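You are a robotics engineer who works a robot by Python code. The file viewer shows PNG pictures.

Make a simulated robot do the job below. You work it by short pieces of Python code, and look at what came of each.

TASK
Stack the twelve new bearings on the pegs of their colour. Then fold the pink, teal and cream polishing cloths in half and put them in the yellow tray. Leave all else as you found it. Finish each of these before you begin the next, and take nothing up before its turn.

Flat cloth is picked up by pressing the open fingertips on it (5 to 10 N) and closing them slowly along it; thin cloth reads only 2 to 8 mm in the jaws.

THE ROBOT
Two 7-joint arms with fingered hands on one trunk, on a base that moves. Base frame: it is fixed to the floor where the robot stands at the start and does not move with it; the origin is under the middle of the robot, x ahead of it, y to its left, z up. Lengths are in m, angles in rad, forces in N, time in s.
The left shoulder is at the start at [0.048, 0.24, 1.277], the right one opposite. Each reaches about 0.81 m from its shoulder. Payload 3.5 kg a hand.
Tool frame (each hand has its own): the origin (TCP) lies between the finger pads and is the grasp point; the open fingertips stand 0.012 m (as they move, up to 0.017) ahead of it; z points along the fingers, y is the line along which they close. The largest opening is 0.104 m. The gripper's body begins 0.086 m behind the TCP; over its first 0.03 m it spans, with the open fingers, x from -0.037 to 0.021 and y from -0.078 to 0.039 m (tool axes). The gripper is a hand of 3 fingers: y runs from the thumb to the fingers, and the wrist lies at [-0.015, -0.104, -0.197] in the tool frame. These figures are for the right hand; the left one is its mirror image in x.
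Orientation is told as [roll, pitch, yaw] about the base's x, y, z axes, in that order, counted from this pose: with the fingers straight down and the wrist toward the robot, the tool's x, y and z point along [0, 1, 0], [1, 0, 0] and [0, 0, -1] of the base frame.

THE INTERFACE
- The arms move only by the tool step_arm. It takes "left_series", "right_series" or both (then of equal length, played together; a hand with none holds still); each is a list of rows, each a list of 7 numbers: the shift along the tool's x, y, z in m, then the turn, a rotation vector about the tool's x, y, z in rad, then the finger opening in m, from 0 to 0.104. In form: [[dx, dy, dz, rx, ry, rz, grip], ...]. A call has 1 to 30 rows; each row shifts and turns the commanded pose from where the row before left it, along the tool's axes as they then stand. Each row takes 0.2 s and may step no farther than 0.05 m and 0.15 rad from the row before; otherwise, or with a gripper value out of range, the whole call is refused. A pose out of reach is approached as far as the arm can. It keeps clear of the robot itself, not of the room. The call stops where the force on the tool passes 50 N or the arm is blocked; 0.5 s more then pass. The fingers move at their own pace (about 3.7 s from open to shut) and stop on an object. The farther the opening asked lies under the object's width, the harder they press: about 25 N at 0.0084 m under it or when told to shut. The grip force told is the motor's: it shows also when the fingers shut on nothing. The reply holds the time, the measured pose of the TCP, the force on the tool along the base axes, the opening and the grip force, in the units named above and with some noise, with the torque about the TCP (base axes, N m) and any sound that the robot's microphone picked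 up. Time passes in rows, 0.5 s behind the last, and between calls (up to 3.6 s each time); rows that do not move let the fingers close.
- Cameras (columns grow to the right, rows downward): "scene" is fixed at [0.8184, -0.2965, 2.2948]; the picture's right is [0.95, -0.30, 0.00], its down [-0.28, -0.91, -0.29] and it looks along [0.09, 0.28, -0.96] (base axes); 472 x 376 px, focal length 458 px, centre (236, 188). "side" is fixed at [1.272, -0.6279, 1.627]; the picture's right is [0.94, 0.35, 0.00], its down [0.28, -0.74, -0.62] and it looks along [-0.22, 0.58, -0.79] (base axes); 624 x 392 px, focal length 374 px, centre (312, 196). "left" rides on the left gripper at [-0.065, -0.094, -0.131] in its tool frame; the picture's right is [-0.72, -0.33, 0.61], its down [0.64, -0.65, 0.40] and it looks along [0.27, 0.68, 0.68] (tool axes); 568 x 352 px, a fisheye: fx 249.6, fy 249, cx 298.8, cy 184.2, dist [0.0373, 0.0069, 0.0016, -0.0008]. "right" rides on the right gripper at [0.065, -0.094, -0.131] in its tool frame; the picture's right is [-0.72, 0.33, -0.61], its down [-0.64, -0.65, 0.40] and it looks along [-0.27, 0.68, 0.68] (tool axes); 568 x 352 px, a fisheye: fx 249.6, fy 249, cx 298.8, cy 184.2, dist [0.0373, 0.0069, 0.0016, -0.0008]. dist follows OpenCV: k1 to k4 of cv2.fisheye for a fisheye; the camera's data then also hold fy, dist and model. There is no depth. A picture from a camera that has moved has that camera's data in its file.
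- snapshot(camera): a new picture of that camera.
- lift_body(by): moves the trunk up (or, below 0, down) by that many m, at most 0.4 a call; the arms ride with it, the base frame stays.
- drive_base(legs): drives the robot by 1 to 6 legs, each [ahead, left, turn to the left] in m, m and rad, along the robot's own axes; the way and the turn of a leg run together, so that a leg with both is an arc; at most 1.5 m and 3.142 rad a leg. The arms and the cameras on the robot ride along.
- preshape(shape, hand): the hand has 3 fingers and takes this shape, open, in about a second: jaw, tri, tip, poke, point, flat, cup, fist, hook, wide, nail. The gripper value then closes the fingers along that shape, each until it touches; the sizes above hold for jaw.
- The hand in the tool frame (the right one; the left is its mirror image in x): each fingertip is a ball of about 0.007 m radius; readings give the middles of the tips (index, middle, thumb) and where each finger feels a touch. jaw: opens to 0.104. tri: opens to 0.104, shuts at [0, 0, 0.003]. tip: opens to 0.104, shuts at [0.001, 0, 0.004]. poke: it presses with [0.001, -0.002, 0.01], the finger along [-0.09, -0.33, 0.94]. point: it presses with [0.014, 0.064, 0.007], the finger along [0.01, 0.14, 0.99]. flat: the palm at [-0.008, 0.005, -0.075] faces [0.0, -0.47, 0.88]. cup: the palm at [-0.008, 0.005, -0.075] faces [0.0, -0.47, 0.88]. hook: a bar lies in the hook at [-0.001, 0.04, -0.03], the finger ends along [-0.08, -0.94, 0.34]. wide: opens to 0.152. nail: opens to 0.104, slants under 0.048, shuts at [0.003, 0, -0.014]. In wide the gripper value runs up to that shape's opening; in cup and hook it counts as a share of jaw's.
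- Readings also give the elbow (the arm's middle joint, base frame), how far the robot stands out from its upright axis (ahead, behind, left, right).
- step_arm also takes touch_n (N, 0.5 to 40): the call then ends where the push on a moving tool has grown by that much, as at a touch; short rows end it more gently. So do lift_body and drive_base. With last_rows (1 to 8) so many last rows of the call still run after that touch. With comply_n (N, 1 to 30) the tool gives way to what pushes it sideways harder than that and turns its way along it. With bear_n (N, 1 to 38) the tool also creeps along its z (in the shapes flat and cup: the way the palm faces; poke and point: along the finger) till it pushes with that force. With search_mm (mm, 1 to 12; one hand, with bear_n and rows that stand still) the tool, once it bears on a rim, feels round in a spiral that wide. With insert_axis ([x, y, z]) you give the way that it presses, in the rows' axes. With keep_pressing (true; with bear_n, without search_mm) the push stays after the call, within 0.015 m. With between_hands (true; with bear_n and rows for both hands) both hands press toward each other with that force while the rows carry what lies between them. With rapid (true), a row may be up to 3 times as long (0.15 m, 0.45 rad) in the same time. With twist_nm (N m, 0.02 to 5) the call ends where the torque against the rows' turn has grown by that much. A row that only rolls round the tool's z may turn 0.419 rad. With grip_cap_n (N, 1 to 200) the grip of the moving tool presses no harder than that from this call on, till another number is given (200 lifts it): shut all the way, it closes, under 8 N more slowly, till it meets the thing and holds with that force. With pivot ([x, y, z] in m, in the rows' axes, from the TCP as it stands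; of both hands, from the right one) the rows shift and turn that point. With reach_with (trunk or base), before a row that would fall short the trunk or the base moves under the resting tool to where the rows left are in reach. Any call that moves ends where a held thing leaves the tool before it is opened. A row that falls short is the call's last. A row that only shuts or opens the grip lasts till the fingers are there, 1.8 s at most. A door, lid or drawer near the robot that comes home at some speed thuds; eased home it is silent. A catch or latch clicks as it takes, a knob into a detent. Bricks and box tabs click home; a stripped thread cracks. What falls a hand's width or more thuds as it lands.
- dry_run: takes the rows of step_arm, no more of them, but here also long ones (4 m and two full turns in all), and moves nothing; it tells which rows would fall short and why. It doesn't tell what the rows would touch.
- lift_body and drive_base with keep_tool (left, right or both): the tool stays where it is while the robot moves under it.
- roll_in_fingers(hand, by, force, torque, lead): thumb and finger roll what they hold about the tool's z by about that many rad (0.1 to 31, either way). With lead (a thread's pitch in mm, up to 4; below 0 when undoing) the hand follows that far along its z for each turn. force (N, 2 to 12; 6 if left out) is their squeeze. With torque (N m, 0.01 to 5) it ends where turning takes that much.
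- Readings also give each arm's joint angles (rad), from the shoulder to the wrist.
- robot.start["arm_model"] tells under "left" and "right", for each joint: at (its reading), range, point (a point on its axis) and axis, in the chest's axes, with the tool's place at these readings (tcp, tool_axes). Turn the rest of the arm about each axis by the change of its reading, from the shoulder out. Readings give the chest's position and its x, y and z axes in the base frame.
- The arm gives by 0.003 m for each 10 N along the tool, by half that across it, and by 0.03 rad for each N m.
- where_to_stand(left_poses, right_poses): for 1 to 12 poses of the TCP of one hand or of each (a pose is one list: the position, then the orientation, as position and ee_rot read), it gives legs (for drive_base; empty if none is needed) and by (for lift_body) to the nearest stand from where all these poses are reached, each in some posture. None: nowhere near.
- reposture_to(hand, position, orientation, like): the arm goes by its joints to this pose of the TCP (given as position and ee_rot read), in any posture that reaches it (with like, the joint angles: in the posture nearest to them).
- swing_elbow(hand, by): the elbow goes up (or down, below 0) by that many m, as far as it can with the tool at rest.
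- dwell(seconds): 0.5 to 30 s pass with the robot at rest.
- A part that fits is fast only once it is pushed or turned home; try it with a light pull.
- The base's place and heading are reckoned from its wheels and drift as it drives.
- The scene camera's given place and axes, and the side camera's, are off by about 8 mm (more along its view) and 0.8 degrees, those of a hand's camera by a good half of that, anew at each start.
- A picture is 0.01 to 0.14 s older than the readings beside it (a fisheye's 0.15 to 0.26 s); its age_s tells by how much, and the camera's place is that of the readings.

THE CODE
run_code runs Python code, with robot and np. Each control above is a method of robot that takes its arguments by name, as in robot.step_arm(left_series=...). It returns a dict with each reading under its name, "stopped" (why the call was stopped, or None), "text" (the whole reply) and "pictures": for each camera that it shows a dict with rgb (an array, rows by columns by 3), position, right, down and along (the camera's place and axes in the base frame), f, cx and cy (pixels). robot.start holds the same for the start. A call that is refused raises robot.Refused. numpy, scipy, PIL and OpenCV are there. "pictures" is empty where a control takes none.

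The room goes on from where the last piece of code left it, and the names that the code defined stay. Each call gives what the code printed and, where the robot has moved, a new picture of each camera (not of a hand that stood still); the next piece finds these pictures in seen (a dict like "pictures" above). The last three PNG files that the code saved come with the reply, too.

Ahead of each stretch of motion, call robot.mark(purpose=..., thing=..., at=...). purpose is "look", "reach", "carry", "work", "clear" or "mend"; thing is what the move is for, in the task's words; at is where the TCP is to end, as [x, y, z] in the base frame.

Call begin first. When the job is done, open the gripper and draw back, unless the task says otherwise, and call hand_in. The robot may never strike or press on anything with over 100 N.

Request:
begin()

```text
The code runs in /workdir/runs/start0.
clock: 0.0
left_position: [0.3971, 0.2989, 0.9539]
left_ee_rot: [0.0, 0.0, 0.0]
left_force: [0.0, 0.0, 0.0]
left_wrist_torque: [0.0, 0.0, 0.0]
left_grip_width: 0.1037
left_gripper_force: 0.1
left_shape: jaw
left_fingertips: [[-0.0057, 0.0582, 0.0029], [0.0103, 0.0586, 0.0039], [0.0003, -0.059, 0.0022]]
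left_joint angles: [0.019, 0.497, 0.045, 2.32, 0.405, -1.566, 0.3]
left_elbow: [0.061, 0.386, 1.011]
right_position: [0.5126, -0.0897, 0.9251]
right_ee_rot: [0.0, 0.0, 0.0]
right_force: [0.0, 0.0, 0.0]
right_wrist_torque: [0.0, 0.0, 0.0]
right_grip_width: 0.1037
right_gripper_force: 0.0
right_shape: jaw
right_fingertips: [[0.006, 0.0587, 0.0029], [-0.0114, 0.0588, 0.0047], [-0.0004, -0.0593, 0.0023]]
right_joint angles: [1.613, 0.419, -2.051, 1.756, -2.436, 1.08, -1.412]
right_elbow: [0.333, -0.34, 1.254]
trunk travel left (down, up): [-0.373, 0.382]
robot x, y, heading: [0.0014, -0.0022, -0.001]
stands out: [0.59, 0.24, 0.46, 0.41]
chest position: [0.0276, 0.0, 1.2784]
chest axes: [[0.997, 0.0, -0.0768], [0.0, 1.0, 0.0], [0.0768, 0.0, 0.997]]
at 0 s; pictures: scene, right, left, side
```

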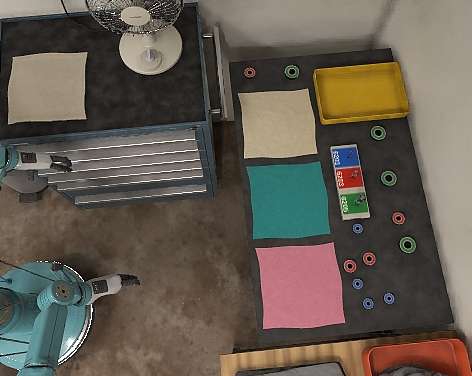

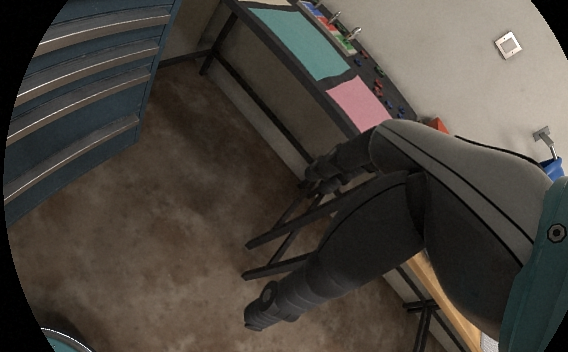

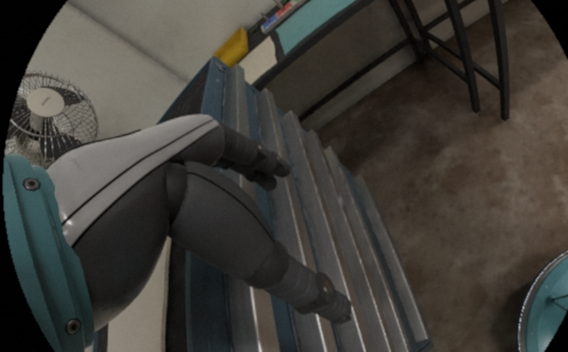

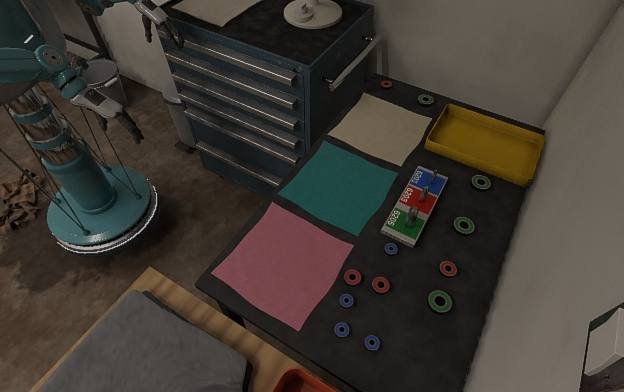

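```python
import numpy as np, cv2, os
from PIL import Image
S=robot.start
print(S.keys())
for k,v in S['pictures'].items():
    print(k,{a:(b if a!='rgb' else b.shape) for a,b in v.items()})
print(S['arm_model'])
def save(img,name,s=1,box=None):
    im=Image.fromarray(img)
    if box: im=im.crop(box)
    im=im.resize((int(im.width*s),int(im.height*s)),Image.BICUBIC)
    im.save(name)
save(S['pictures']['scene']['rgb'],'a.png',4,(210,30,472,376))
save(S['pictures']['side']['rgb'],'b.png',3.5,(180,50,570,392))
print([m for m in dir(robot) if not m.startswith('_')])
```

```text
dict_keys(['stopped', 'text', 'clock', 'left_position', 'left_ee_rot', 'left_force', 'left_wrist_torque', 'left_grip_width', 'left_gripper_force', 'left_shape', 'left_fingertips', 'left_joint angles', 'left_elbow', 'right_position', 'right_ee_rot', 'right_force', 'right_wrist_torque', 'right_grip_width', 'right_gripper_force', 'right_shape', 'right_fingertips', 'right_joint angles', 'right_elbow', 'trunk travel left (down, up)', 'robot x, y, heading', 'stands out', 'chest position', 'chest axes', 'pictures', 'arm_model'])
scene {'position': array([ 0.8184, -0.2965,  2.2948]), 'right': array([ 0.9547, -0.2976,  0.    ]), 'down': array([-0.2845, -0.9126, -0.2936]), 'along': array([ 0.0874,  0.2803, -0.9559]), 'f': 457.5, 'cx': 236.0, 'cy': 188.0, 'age_s': 0.042, 'rgb': (376, 472, 3)}
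right {'position': array([ 0.4184, -0.0255,  1.0557]), 'right': array([ 0.3249, -0.7202,  0.6129]), 'down': array([-0.654 , -0.6392, -0.4045]), 'along': array([ 0.6832, -0.2695, -0.6787]), 'f': 249.6, 'cx': 298.8, 'cy': 184.2, 'fy': 249.0, 'dist': array([ 0.0373,  0.0069,  0.0016, -0.0008]), 'model': 'fisheye', 'age_s': 0.194, 'rgb': (352, 568, 3)}
left {'position': array([0.3037, 0.2348, 1.0854]), 'right': array([-0.3273, -0.719 , -0.6131]), 'down': array([-0.6518,  0.6416, -0.4044]), 'along': array([ 0.6841,  0.2673, -0.6786]), 'f': 249.6, 'cx': 298.8, 'cy': 184.2, 'fy': 249.0, 'dist': array([ 0.0373,  0.0069,  0.0016, -0.0008]), 'model': 'fisheye', 'age_s': 0.226, 'rgb': (352, 568, 3)}
side {'position': array([ 1.272 , -0.6279,  1.627 ]), 'right': array([0.9366, 0.3505, 0.    ]), 'down': array([ 0.2762, -0.7381, -0.6156]), 'along': array([-0.2158,  0.5765, -0.7881]), 'f': 374.4, 'cx': 312.0, 'cy': 196.0, 'age_s': 0.022, 'rgb': (392, 624, 3)}
{'left': {'at': [0.01955, 0.49812, 0.04555, 2.31972, 0.40509, -1.56608, 0.30089], 'range': [[-1.15192, 2.96706], [-0.40143, 2.56563], [-2.56563, 2.56563], [0.03491, 2.51327], [-2.86234, 2.86234], [-2.00713, 2.00713], [-3.00197, 3.00197]], 'point': [[0.02, 0.1735, 0.0], [0.02, 0.2405, 0.0], [0.0215, 0.2837, -0.0795], [0.0538, 0.3857, -0.2637], [0.1378, 0.3702, -0.2254], [0.2741, 0.3142, -0.1065], [0.3104, 0.3142, -0.1478]], 'axis': [[0.0, -1.0, 0.0], [0.9998, 0.0, 0.0195], [-0.0171, -0.4777, 0.8783], [0.0549, -0.8776, -0.4762], [-0.7196, 0.2959, -0.6282], [-0.2223, -0.9552, -0.1953], [-0.6612, 0.0005, 0.7502]], 'slides': [False, False, False, False, False, False, False], 'tcp': [0.3933, 0.299, -0.2952], 'tool_axes': [[-0.0001, 1.0, -0.0008], [0.9971, 0.0001, 0.0766], [0.0766, -0.0008, -0.9971]]}, 'right': {'at': [1.61338, 0.4194, -2.05076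, 1.75563, -2.437, 1.08071, -1.41127], 'range': [[-1.15192, 2.96706], [-0.40143, 2.56563], [-2.56563, 2.56563], [0.03491, 2.51327], [-2.86234, 2.86234], [-2.00713, 2.00713], [-3.00197, 3.00197]], 'point': [[0.02, -0.1735, 0.0], [0.02, -0.2405, 0.0], [0.1026, -0.2774, 0.0035], [0.3061, -0.3401, -0.0011], [0.3523, -0.2697, -0.0421], [0.3914, -0.1048, -0.1264], [0.4278, -0.1048, -0.1677]], 'axis': [[0.0, -1.0, 0.0], [0.0425, 0.0, -0.9991], [0.9125, -0.4073, 0.0388], [0.1502, 0.4218, 0.8942], [0.2064, 0.8711, -0.4456], [-0.7407, -0.1585, -0.6529], [0.6613, 0.0, -0.7501]], 'slides': [False, False, False, False, False, False, False], 'tcp': [0.5106, -0.0897, -0.3151], 'tool_axes': [[0.0003, 1.0, 0.0002], [0.9971, -0.0003, 0.0767], [0.0767, 0.0002, -0.9971]]}}
['Refused', 'start']
at 0 s; pictures: a.png, b.png
```

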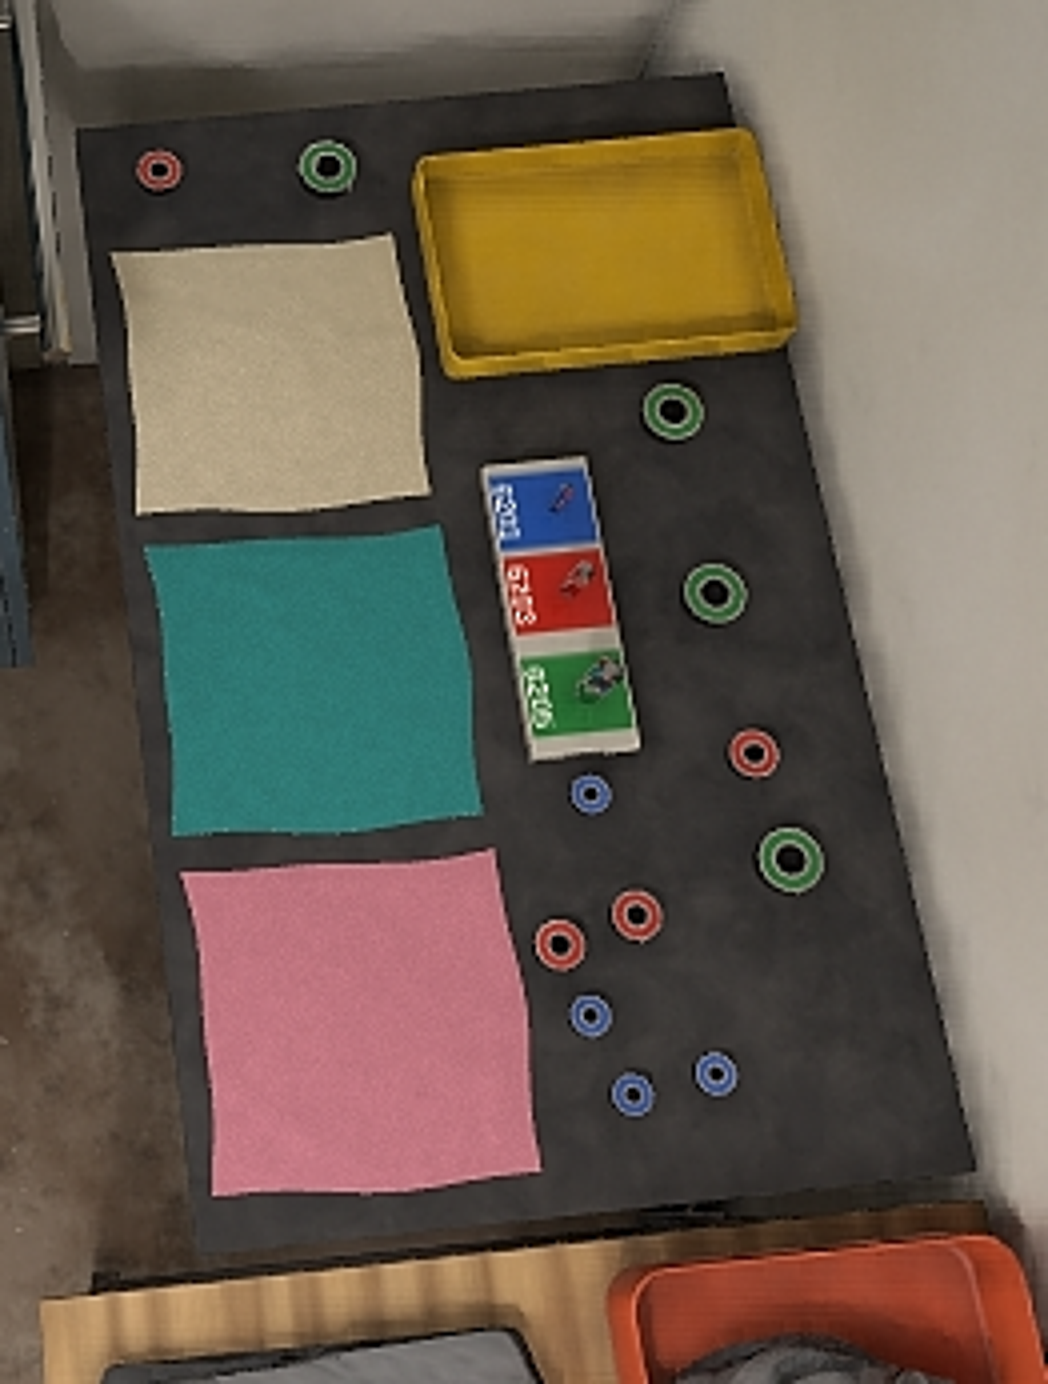

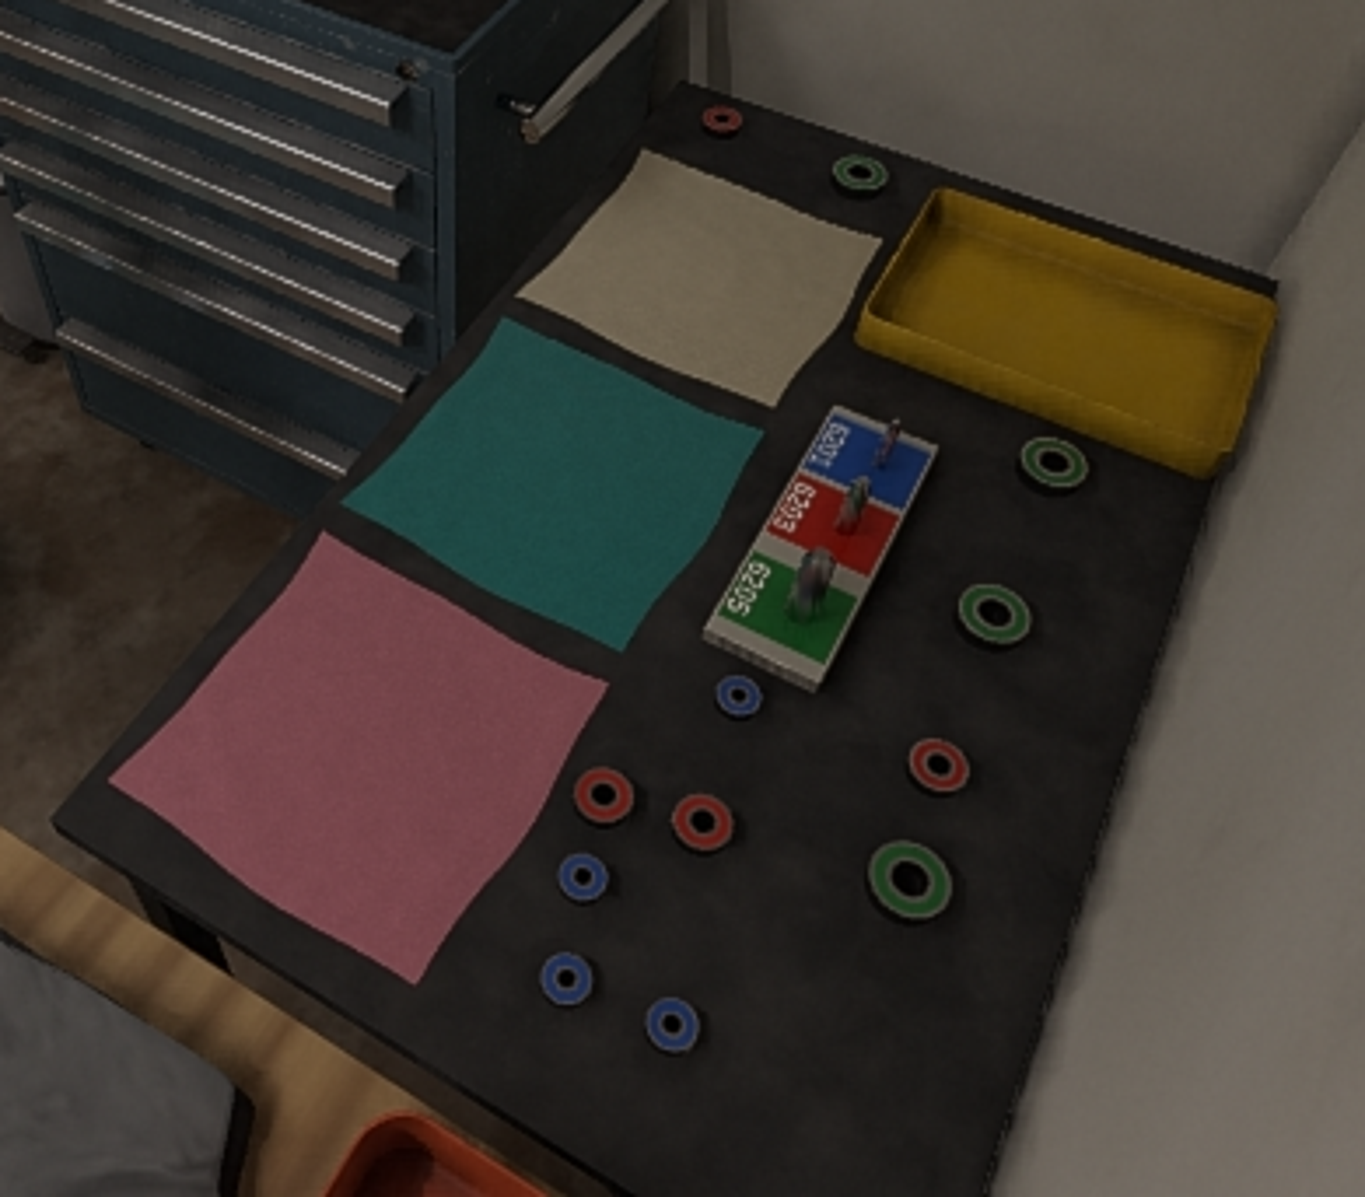

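```python
r=robot.snapshot(camera='scene'); print(r.keys())
def avg(cam,n=8):
    ims=[]
    for i in range(n):
        p=robot.snapshot(camera=cam)['pictures'][cam]; ims.append(p['rgb'].astype(float))
    q=dict(p); q['rgb']=np.clip(np.mean(ims,0),0,255).round().astype(np.uint8); q['f32']=np.mean(ims,0)
    return q
sc0=avg('scene',12); sd0=avg('side',12)
print(robot.snapshot(camera='scene')['text'])
def gam(img,g=0.7): return (255*(img/255.)**g).astype(np.uint8)
save(gam(sd0['rgb']),'b.png',10,(370,155,470,265))
save(gam(sc0['rgb']),'a.png',10,(320,135,420,245))
save(gam(sc0['rgb']),'c.png',3)
```

```text
dict_keys(['stopped', 'text', 'taken', 'pictures'])
taken
at 0 s; pictures: b.png, a.png, c.png
```

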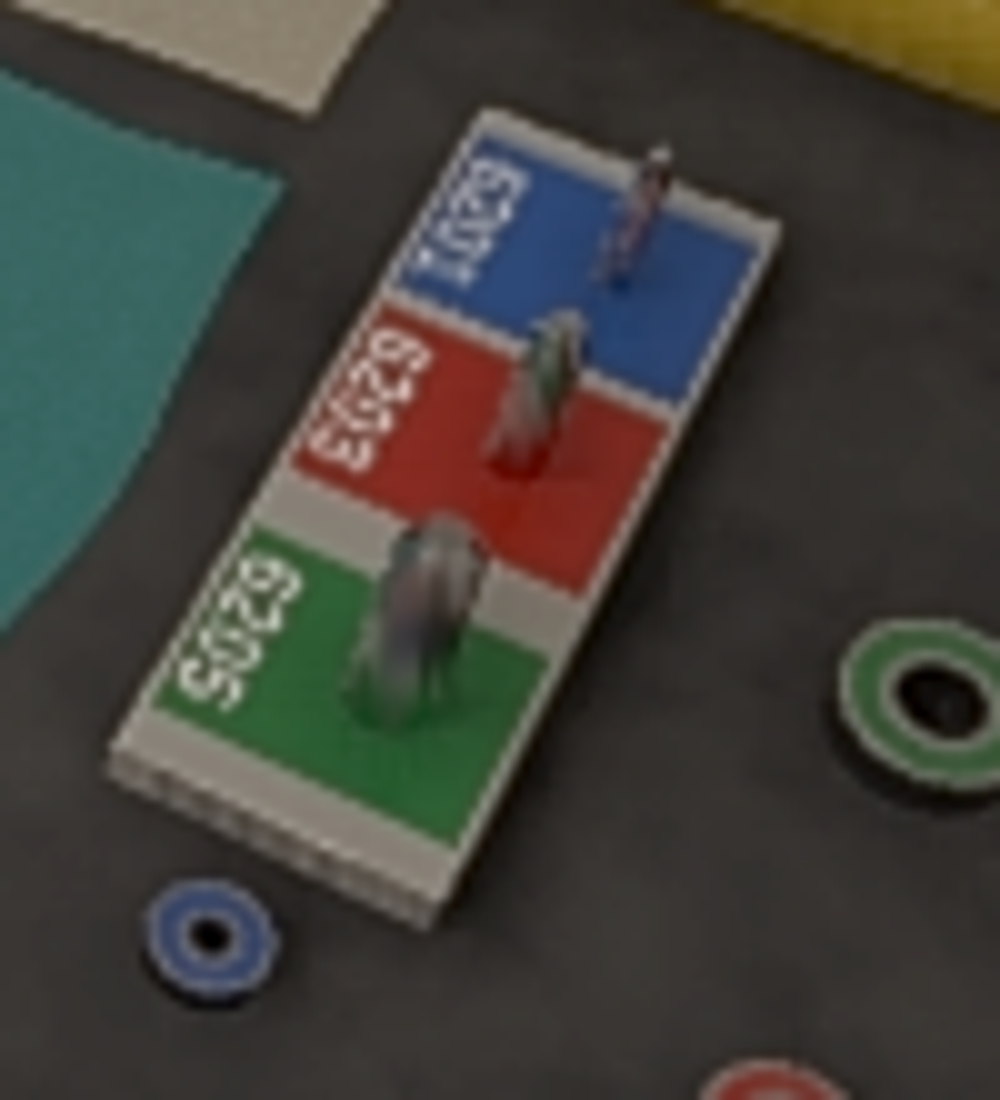

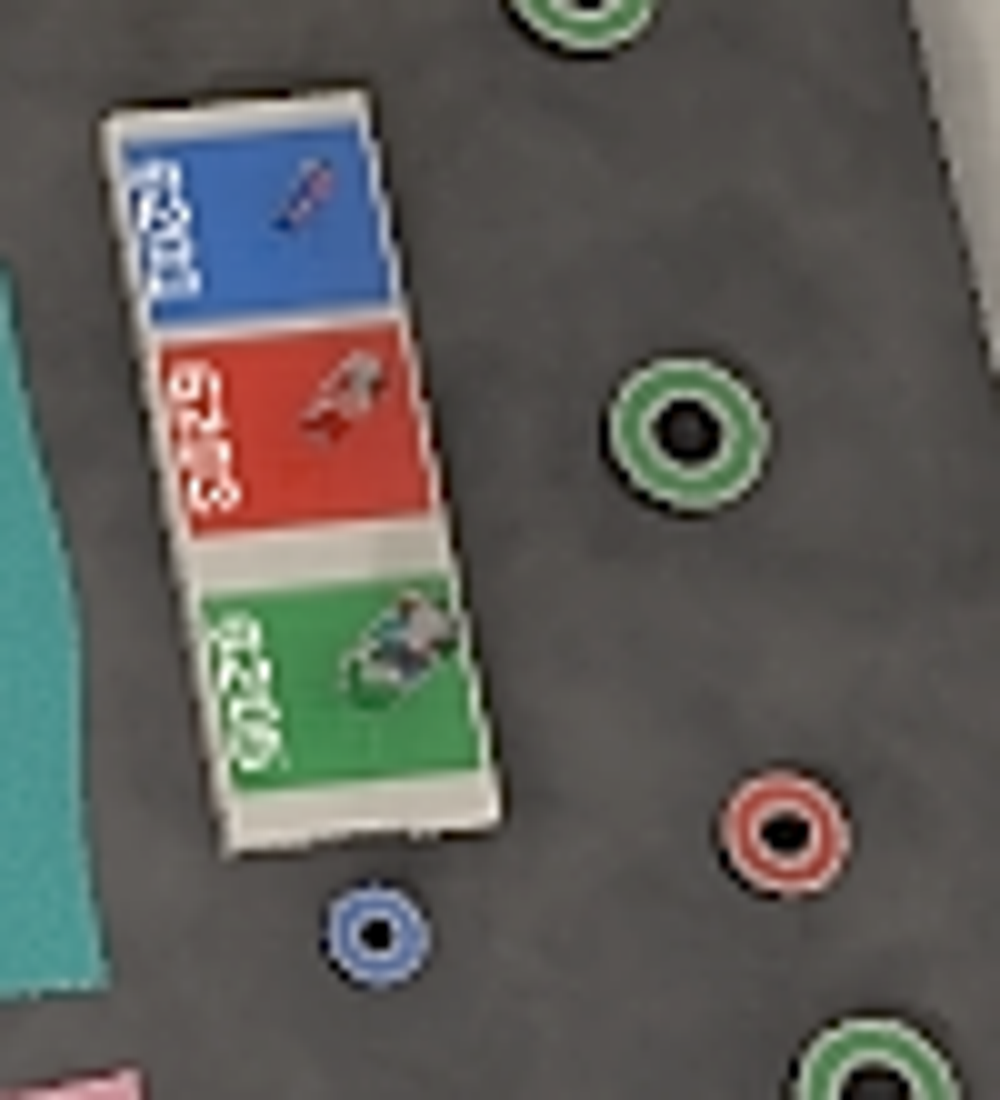

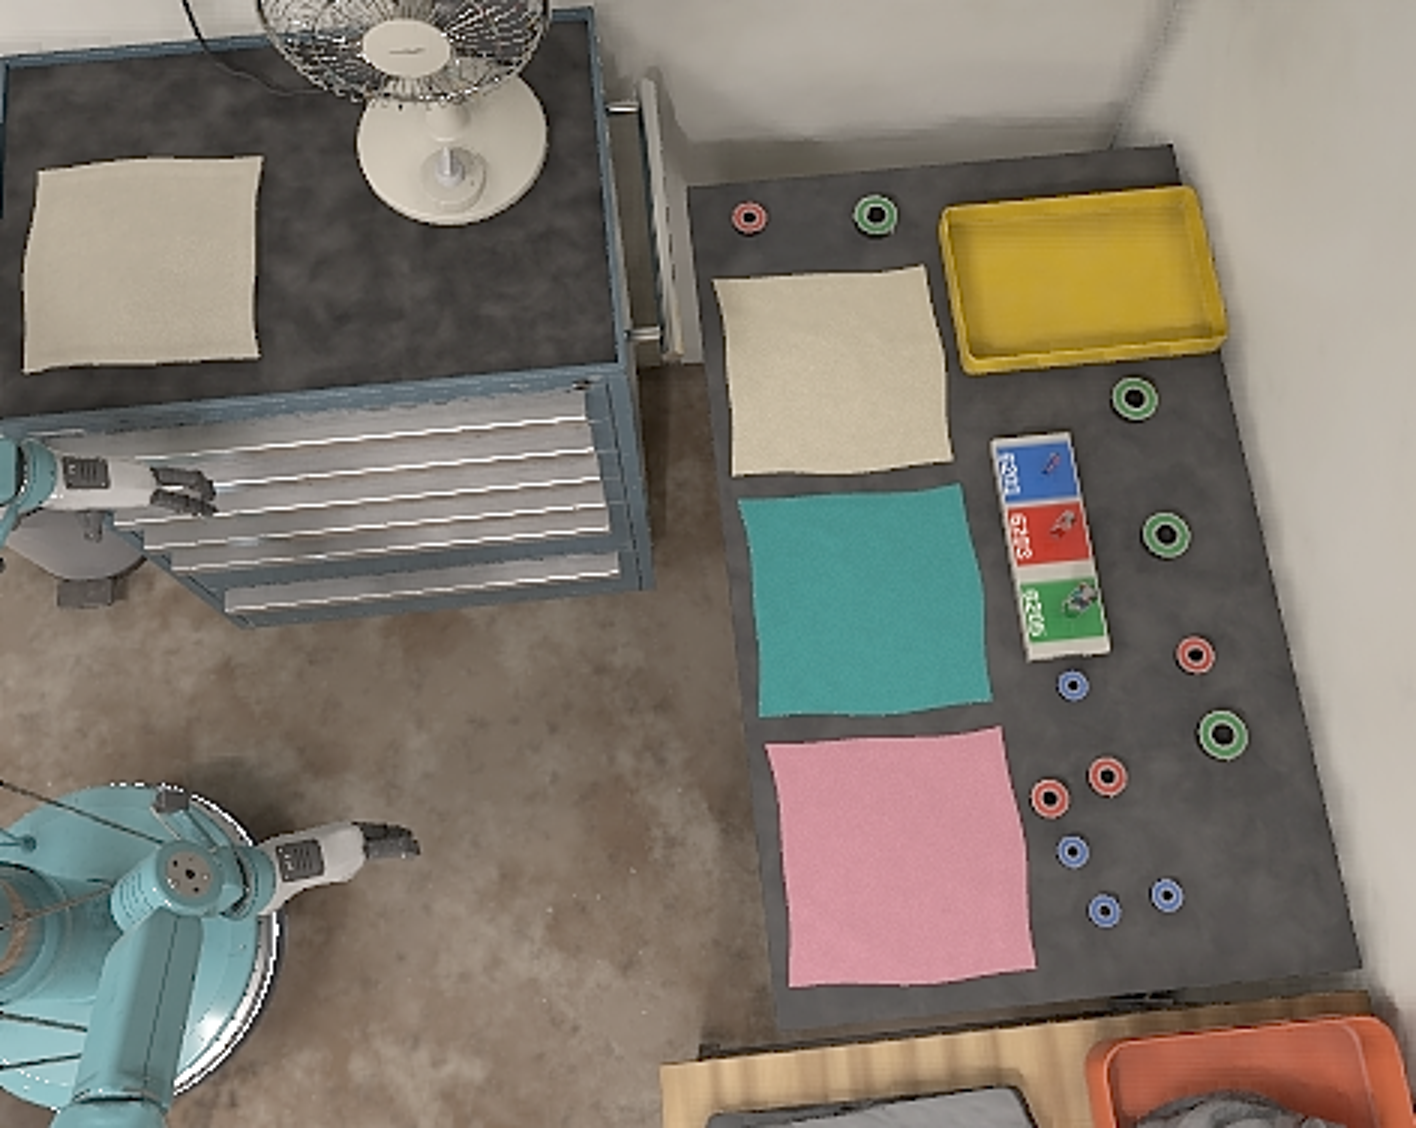

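```python
from scipy.spatial.transform import Rotation as Rot
from scipy.optimize import least_squares
np.set_printoptions(precision=4,suppress=True,linewidth=160)
def Rcam(c):
    R=np.array([c['right'],c['down'],c['along']]).T
    u,s,vt=np.linalg.svd(R); return u@vt
# pixel convention: continuous coordinates, pixel i covers [i,i+1)
def ray(c,uv):
    uv=np.array(uv,float)
    if 'dist' in c:
        x=(uv[...,0]-c['cx'])/c['f']; y=(uv[...,1]-c['cy'])/c['fy']
        td=np.hypot(x,y); t=td.copy(); k=c['dist']
        for i in range(20): t=td/(1+k[0]*t**2+k[1]*t**4+k[2]*t**6+k[3]*t**8)
        s=np.sin(t)/np.maximum(td,1e-12); d=np.stack([x*s,y*s,np.cos(t)],-1)
    else:
        d=np.stack([(uv[...,0]-c['cx'])/c['f'],(uv[...,1]-c['cy'])/c['f'],np.ones(uv.shape[:-1])],-1); d=d/np.linalg.norm(d,axis=-1,keepdims=True)
    return d@Rcam(c).T
def proj(c,P):
    q=(np.array(P,float)-c['position'])@Rcam(c)
    if 'dist' in c:
        r=np.hypot(q[...,0],q[...,1]); t=np.arctan2(r,q[...,2]); k=c['dist']
        td=t*(1+k[0]*t**2+k[1]*t**4+k[2]*t**6+k[3]*t**8); s=td/np.maximum(r,1e-12)
        return np.stack([c['f']*q[...,0]*s+c['cx'],c['fy']*q[...,1]*s+c['cy']],-1)
    return np.stack([c['f']*q[...,0]/q[...,2]+c['cx'],c['f']*q[...,1]/q[...,2]+c['cy']],-1)
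def onz(c,uv,z):
    d=ray(c,uv); t=(z-c['position'][2])/d[...,2]; return c['position']+d*np.array(t)[...,None]
def tri(obs):
    A=np.zeros((3,3));b=np.zeros(3)
    for c,uv in obs:
        d=ray(c,uv);M=np.eye(3)-np.outer(d,d);A+=M;b+=M@c['position']
    P=np.linalg.solve(A,b)
    return P,[np.linalg.norm(np.cross(P-c['position'],ray(c,uv))) for c,uv in obs]
A=lambda x,y:(210+x/4,30+y/4); B=lambda x,y:(180+x/3.5,50+y/3.5)
pts={'r1':(A(159,170),B(721,119)),'g1':(A(327,166),B(860,173)),'g2':(A(673,411),B(1054,462)),'g3':(A(715,593),B(994,613)),
'r2':(A(754,753),B(939,765)),'g4':(A(791,859),B(910,879)),'b1':(A(591,794),B(739,695)),'r3':(A(637,915),B(702,821)),'r4':(A(560,944),B(603,795)),
'b2':(A(591,1016),B(583,876)),'b3':(A(633,1095),B(566,978)),'b4':(A(716,1074),B(672,1024)),
'cream_nl':(A(111,253),B(643,149)),'cream_fl':(A(392,234),B(882,239)),'cream_fr':(A(430,494),B(773,407)),'cream_nr':(A(137,514),B(516,296)),
'teal_nl':(A(145,547),B(505,318)),'teal_fl':(A(441,525),B(764,431)),'teal_fr':(A(483,815),B(623,651)),'teal_nr':(A(172,835),B(343,502)),
'pink_nl':(A(181,872),B(323,533)),'pink_fl':(A(495,850),B(609,684)),'pink_fr':(A(541,1170),B(416,985)),'pink_nr':(A(213,1195),B(108,780)),
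'tab_nl':(A(77,129),B(683,82)),'tab_fl':(A(722,72),B(1279,281)),'tab_nr':(A(200,1254),B(52,820)),
'brd_nl':((330.3,146.4),(418.3,165.8)),'brd_fl':((356.8,144.0),(448.2,177.2)),'brd_fr':((370.3,217.5),(413.5,245.5)),'brd_nr':((342.5,220.3),(381,229.8)),
'pegb':((352,152.5),(436,170.3)),'pegr':((356.3,172),(426,187.8)),'pegg':((362.3,197.3),(414.2,209.3)),
'tray_nl':(A(417,160),B(940,190)),'tray_nr':(A(447,360),B(860,315)),'tray_fl':(A(748,130),B(1275,302)),'tray_fr':(A(795,328),B(1225,455)),
'cab_corner':((630/3,368/3),B(452,68))}
T={}
for k,(a,b) in pts.items():
    P,e=tri([(sc0,a),(sd0,b)]); T[k]=P; print(k,P,np.round(e,4))
```

```text
r1 [1.1261 0.5387 0.8189] [0.0075 0.0075]
g1 [1.2741 0.497  0.8207] [0.0064 0.0064]
g2 [1.484  0.1789 0.8206] [0.0045 0.0045]
g3 [1.4551 0.0134 0.8194] [0.0036 0.0036]
r2 [ 1.4343 -0.1242  0.815 ] [0.0026 0.0026]
g4 [ 1.4271 -0.215   0.8183] [0.0021 0.0021]
b1 [ 1.2937 -0.1161  0.8116] [0.0026 0.0026]
r3 [ 1.2922 -0.22    0.8129] [0.0022 0.0022]
r4 [ 1.2249 -0.2233  0.8098] [0.0024 0.0024]
b2 [ 1.2285 -0.2834  0.8096] [0.0014 0.0014]
b3 [ 1.2378 -0.35    0.8089] [0.0011 0.0011]
b4 [ 1.3064 -0.3544  0.8098] [0.0009 0.0009]
cream_nl [1.0614 0.4768 0.808 ] [0.0069 0.0069]
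cream_fl [1.3108 0.4192 0.8101] [0.0061 0.0061]
cream_fr [1.2587 0.1731 0.8063] [0.0046 0.0046]
cream_nr [1.0092 0.2312 0.8028] [0.0059 0.0059]
teal_nl [1.0079 0.2016 0.8006] [0.0048 0.0048]
teal_fl [1.2575 0.143  0.8071] [0.0047 0.0047]
teal_fr [ 1.205  -0.1049  0.8036] [0.0021 0.0021]
teal_nr [ 0.9542 -0.0444  0.7986] [0.0032 0.0032]
pink_nl [ 0.9514 -0.0761  0.7958] [0.0041 0.0041]
pink_fl [ 1.2036 -0.1355  0.8042] [0.0025 0.0025]
pink_fr [ 1.1506 -0.3824  0.796 ] [0.0014 0.0014]
pink_nr [ 0.8982 -0.3248  0.7939] [0.0027 0.0027]
tab_nl [1.0696 0.6109 0.8038] [0.0077 0.0077]
tab_fl [1.6629 0.488  0.8101] [0.0063 0.0063]
tab_nr [ 0.8752 -0.3633  0.7896] [0.0023 0.0023]
brd_nl [1.3064 0.1809 0.8187] [0.0046 0.0046]
brd_fl [1.394  0.1595 0.8263] [0.005 0.005]
brd_fr [ 1.3433 -0.0953  0.8228] [0.0026 0.0026]
brd_nr [ 1.2555 -0.0753  0.8167] [0.0012 0.0012]
pegb [1.35   0.1212 0.8772] [0.0024 0.0024]
pegr [1.3369 0.0525 0.8767] [0.004 0.004]
pegg [ 1.3203 -0.0353  0.8869] [0.0034 0.0034]
tray_nl [1.3484 0.4685 0.841 ] [0.0052 0.0052]
tray_nr [1.3071 0.2768 0.8366] [0.0047 0.0047]
tray_fl [1.6404 0.4051 0.8487] [0.0055 0.0055]
tray_fr [1.6056 0.2137 0.8412] [0.0055 0.0055]
cab_corner [0.9178 0.3184 0.9668] [0.0094 0.0094]
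at 0 s; pictures: none, as the robot has not moved
```

```python
R0=avg('right',8); L0=avg('left',8)
save(gam(R0['rgb'],0.6),'a.png',2.6)
save(gam(L0['rgb'],0.6),'b.png',2.6)
save(gam(sd0['rgb'],0.6),'c.png',3.5,(0,0,400,392))
```

```text
at 0 s; pictures: a.png, b.png, c.png
```

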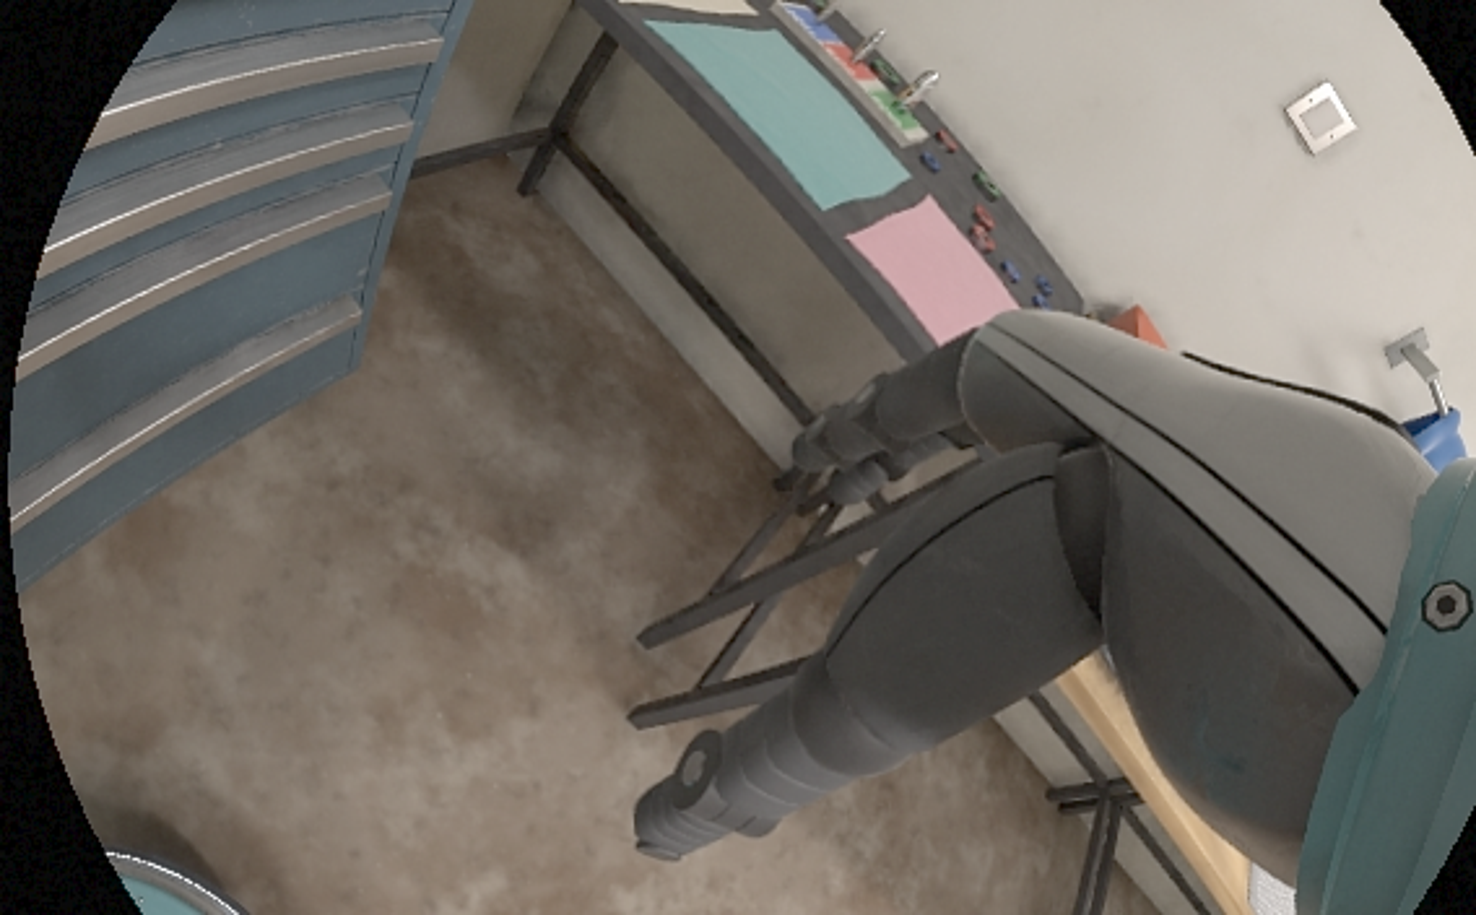

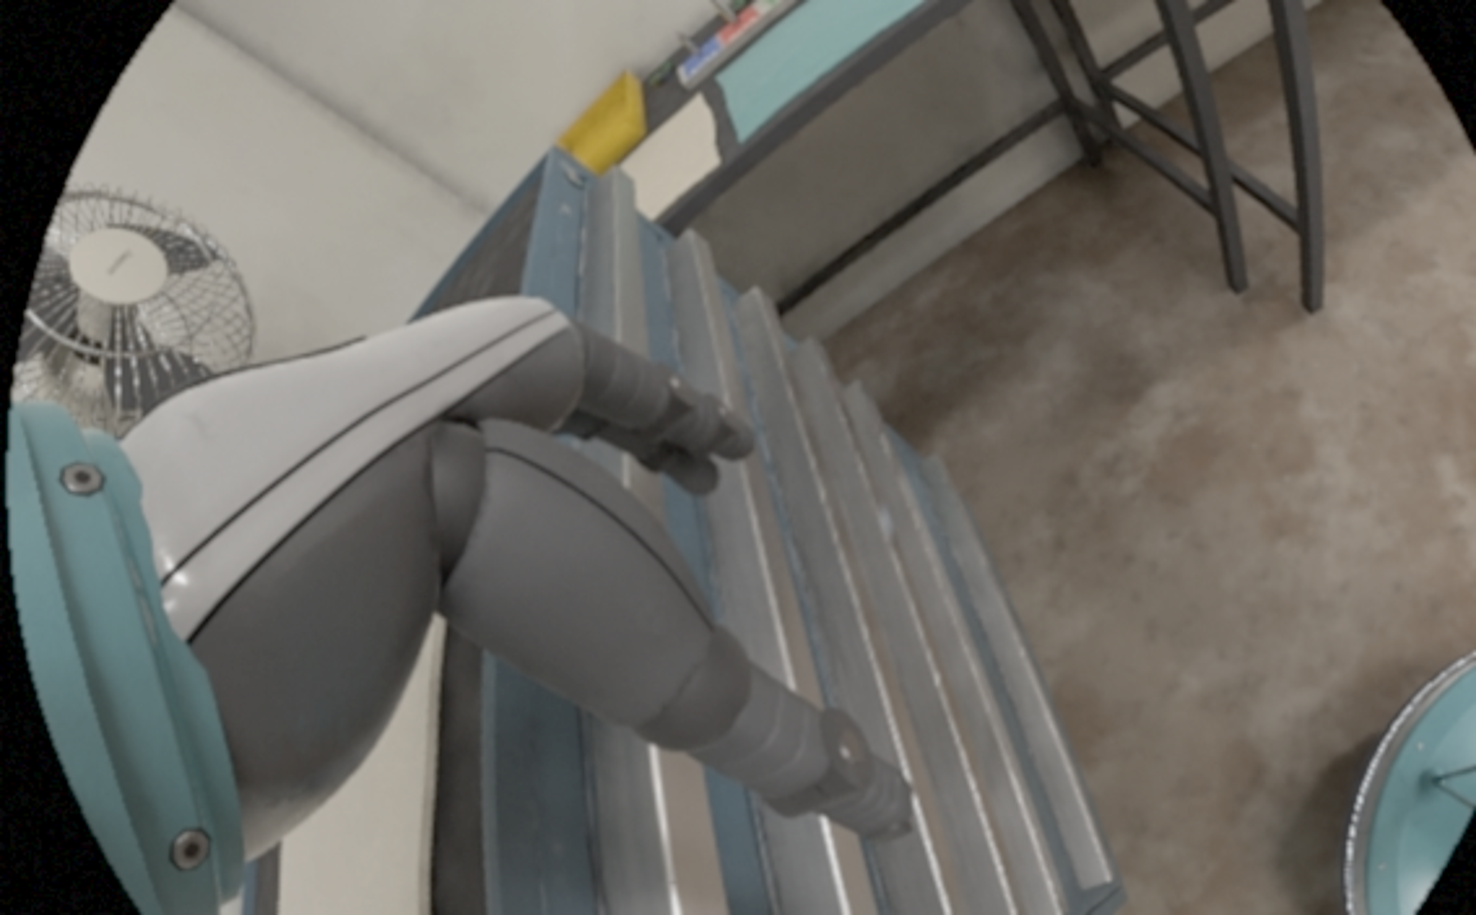

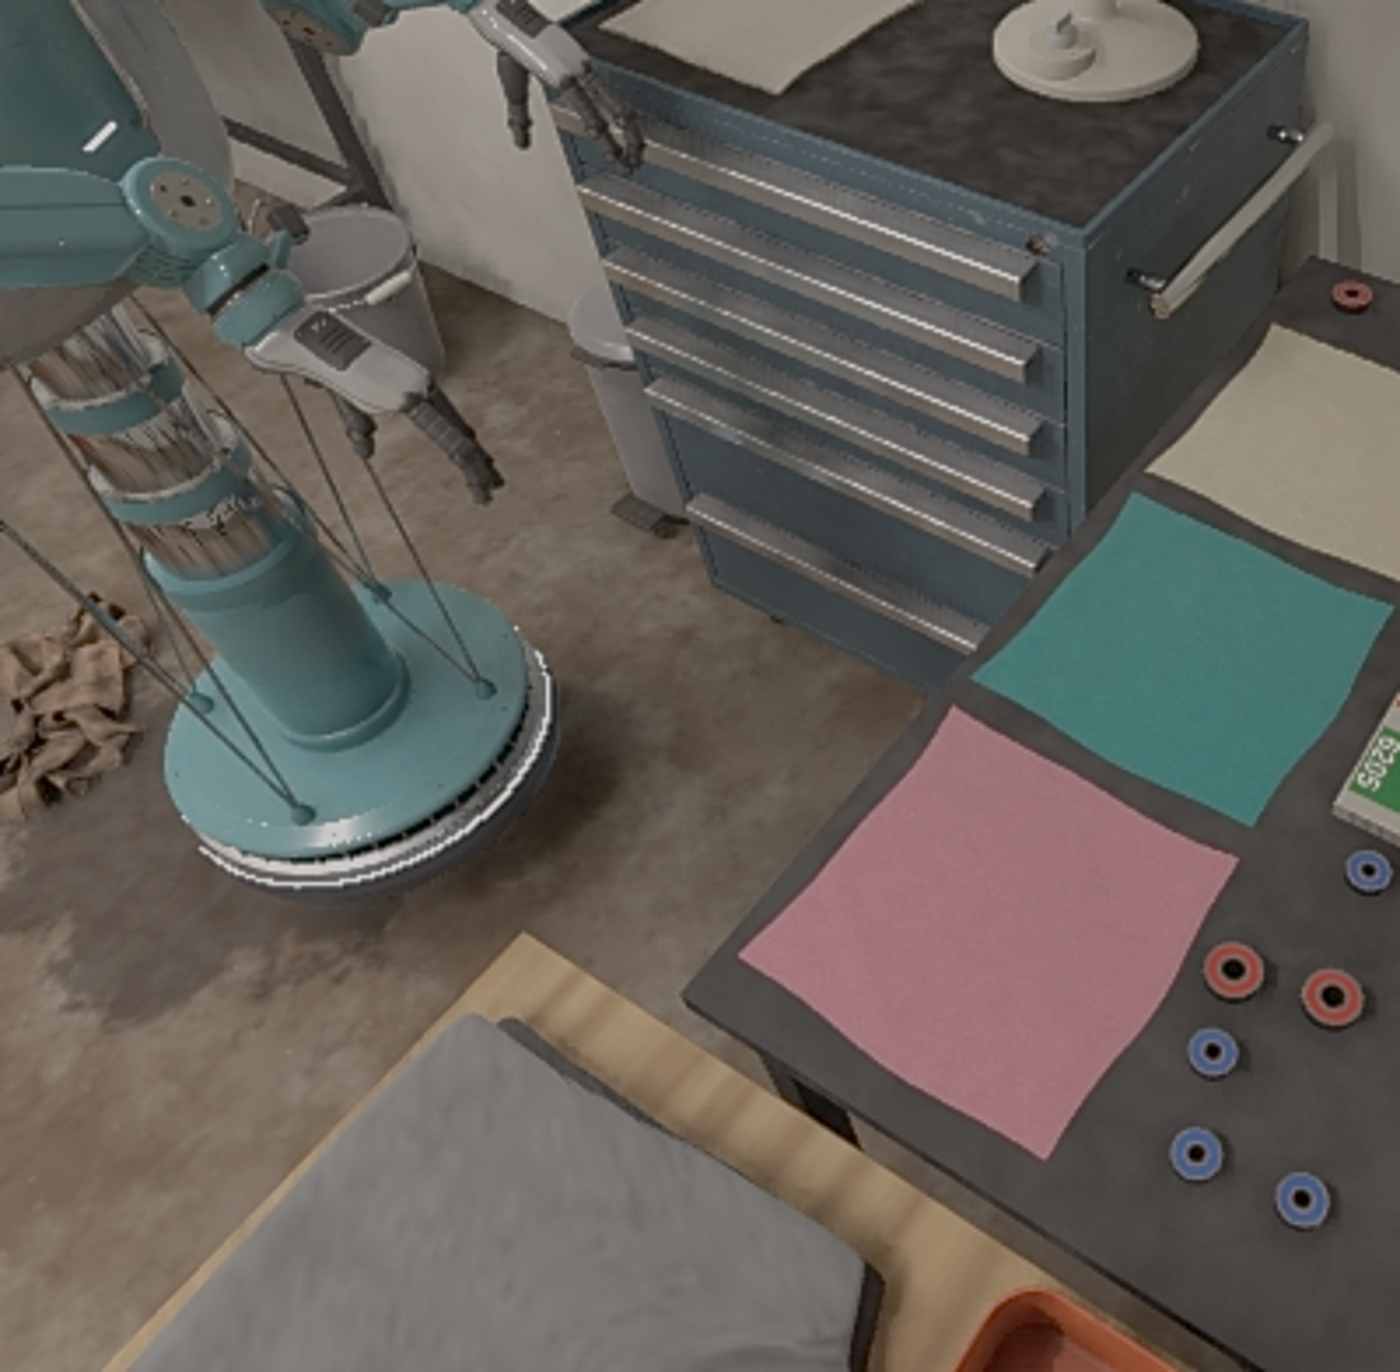

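```python
BD={'b':(0.012,0.032,0.010),'r':(0.017,0.040,0.012),'g':(0.025,0.052,0.015)}
bn=['r1','g1','g2','g3','r2','g4','b1','r3','r4','b2','b3','b4']
def colscore(img,col):
    f=img.astype(float); R,G,Bl=f[...,0],f[...,1],f[...,2]
    if col=='r': return R-(G+Bl)/2
    if col=='g': return G-(R+Bl)/2
    return Bl-(R+G)/2
def cent(c,uv,col,rad):
    s=colscore(c['f32'],col); yy,xx=np.mgrid[:s.shape[0],:s.shape[1]]+0.5
    uv=np.array(uv,float)
    for i in range(4):
        m=np.hypot(xx-uv[0],yy-uv[1])<rad
        w=np.clip(s-0.25*s[m].max(),0,None)*m
        uv=np.array([(w*xx).sum(),(w*yy).sum()])/w.sum()
    return uv
obs0={}
for k in bn:
    o=[]
    for c,uv in zip((sc0,sd0),pts[k]):
        rad=BD[k[0]][1]/2/np.linalg.norm(T[k]-c['position'])*c['f']+1
        o.append(cent(c,uv,k[0],rad))
    obs0[k]=o; print(k,o[0],o[0]-pts[k][0],o[1],o[1]-pts[k][1])
save(gam(R0['rgb'],0.6),'a.png',6,(220,0,440,150))
save(gam(L0['rgb'],0.6),'b.png',6,(190,0,400,110))
```

```text
r1 [249.8687  72.4629] [ 0.1187 -0.0371] [386.3878  83.9487] [ 0.3878 -0.0513]
g1 [291.9878  71.8162] [0.2378 0.3162] [425.3931  99.2241] [-0.3212 -0.2045]
g2 [378.5418 133.1735] [0.2918 0.4235] [481.2606 182.2794] [0.1178 0.2794]
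g3 [388.7482 178.385 ] [-0.0018  0.135 ] [464.1966 225.3728] [0.1966 0.2299]
r2 [398.4878 218.1582] [-0.0122 -0.0918] [448.2851 268.5825] [-0.0006  0.0111]
g4 [407.6169 245.0386] [-0.1331  0.2886] [439.9448 301.5143] [-0.0552  0.3714]
b1 [357.7605 228.554 ] [0.0105 0.054 ] [391.1595 248.7399] [0.0166 0.1684]
r3 [369.225  258.9635] [-0.025   0.2135] [380.8469 284.8673] [0.2755 0.2959]
r4 [350.0605 266.2644] [0.0605 0.2644] [352.5198 277.1146] [ 0.2341 -0.0283]
b2 [357.8394 284.069 ] [0.0894 0.069 ] [346.6001 300.5078] [0.0287 0.2221]
b3 [368.2397 303.719 ] [-0.0103 -0.031 ] [341.7511 329.5768] [0.0369 0.1482]
b4 [388.9565 298.5508] [-0.0435  0.0508] [372.2391 342.4476] [ 0.2391 -0.1238]
at 0 s; pictures: a.png, b.png
```

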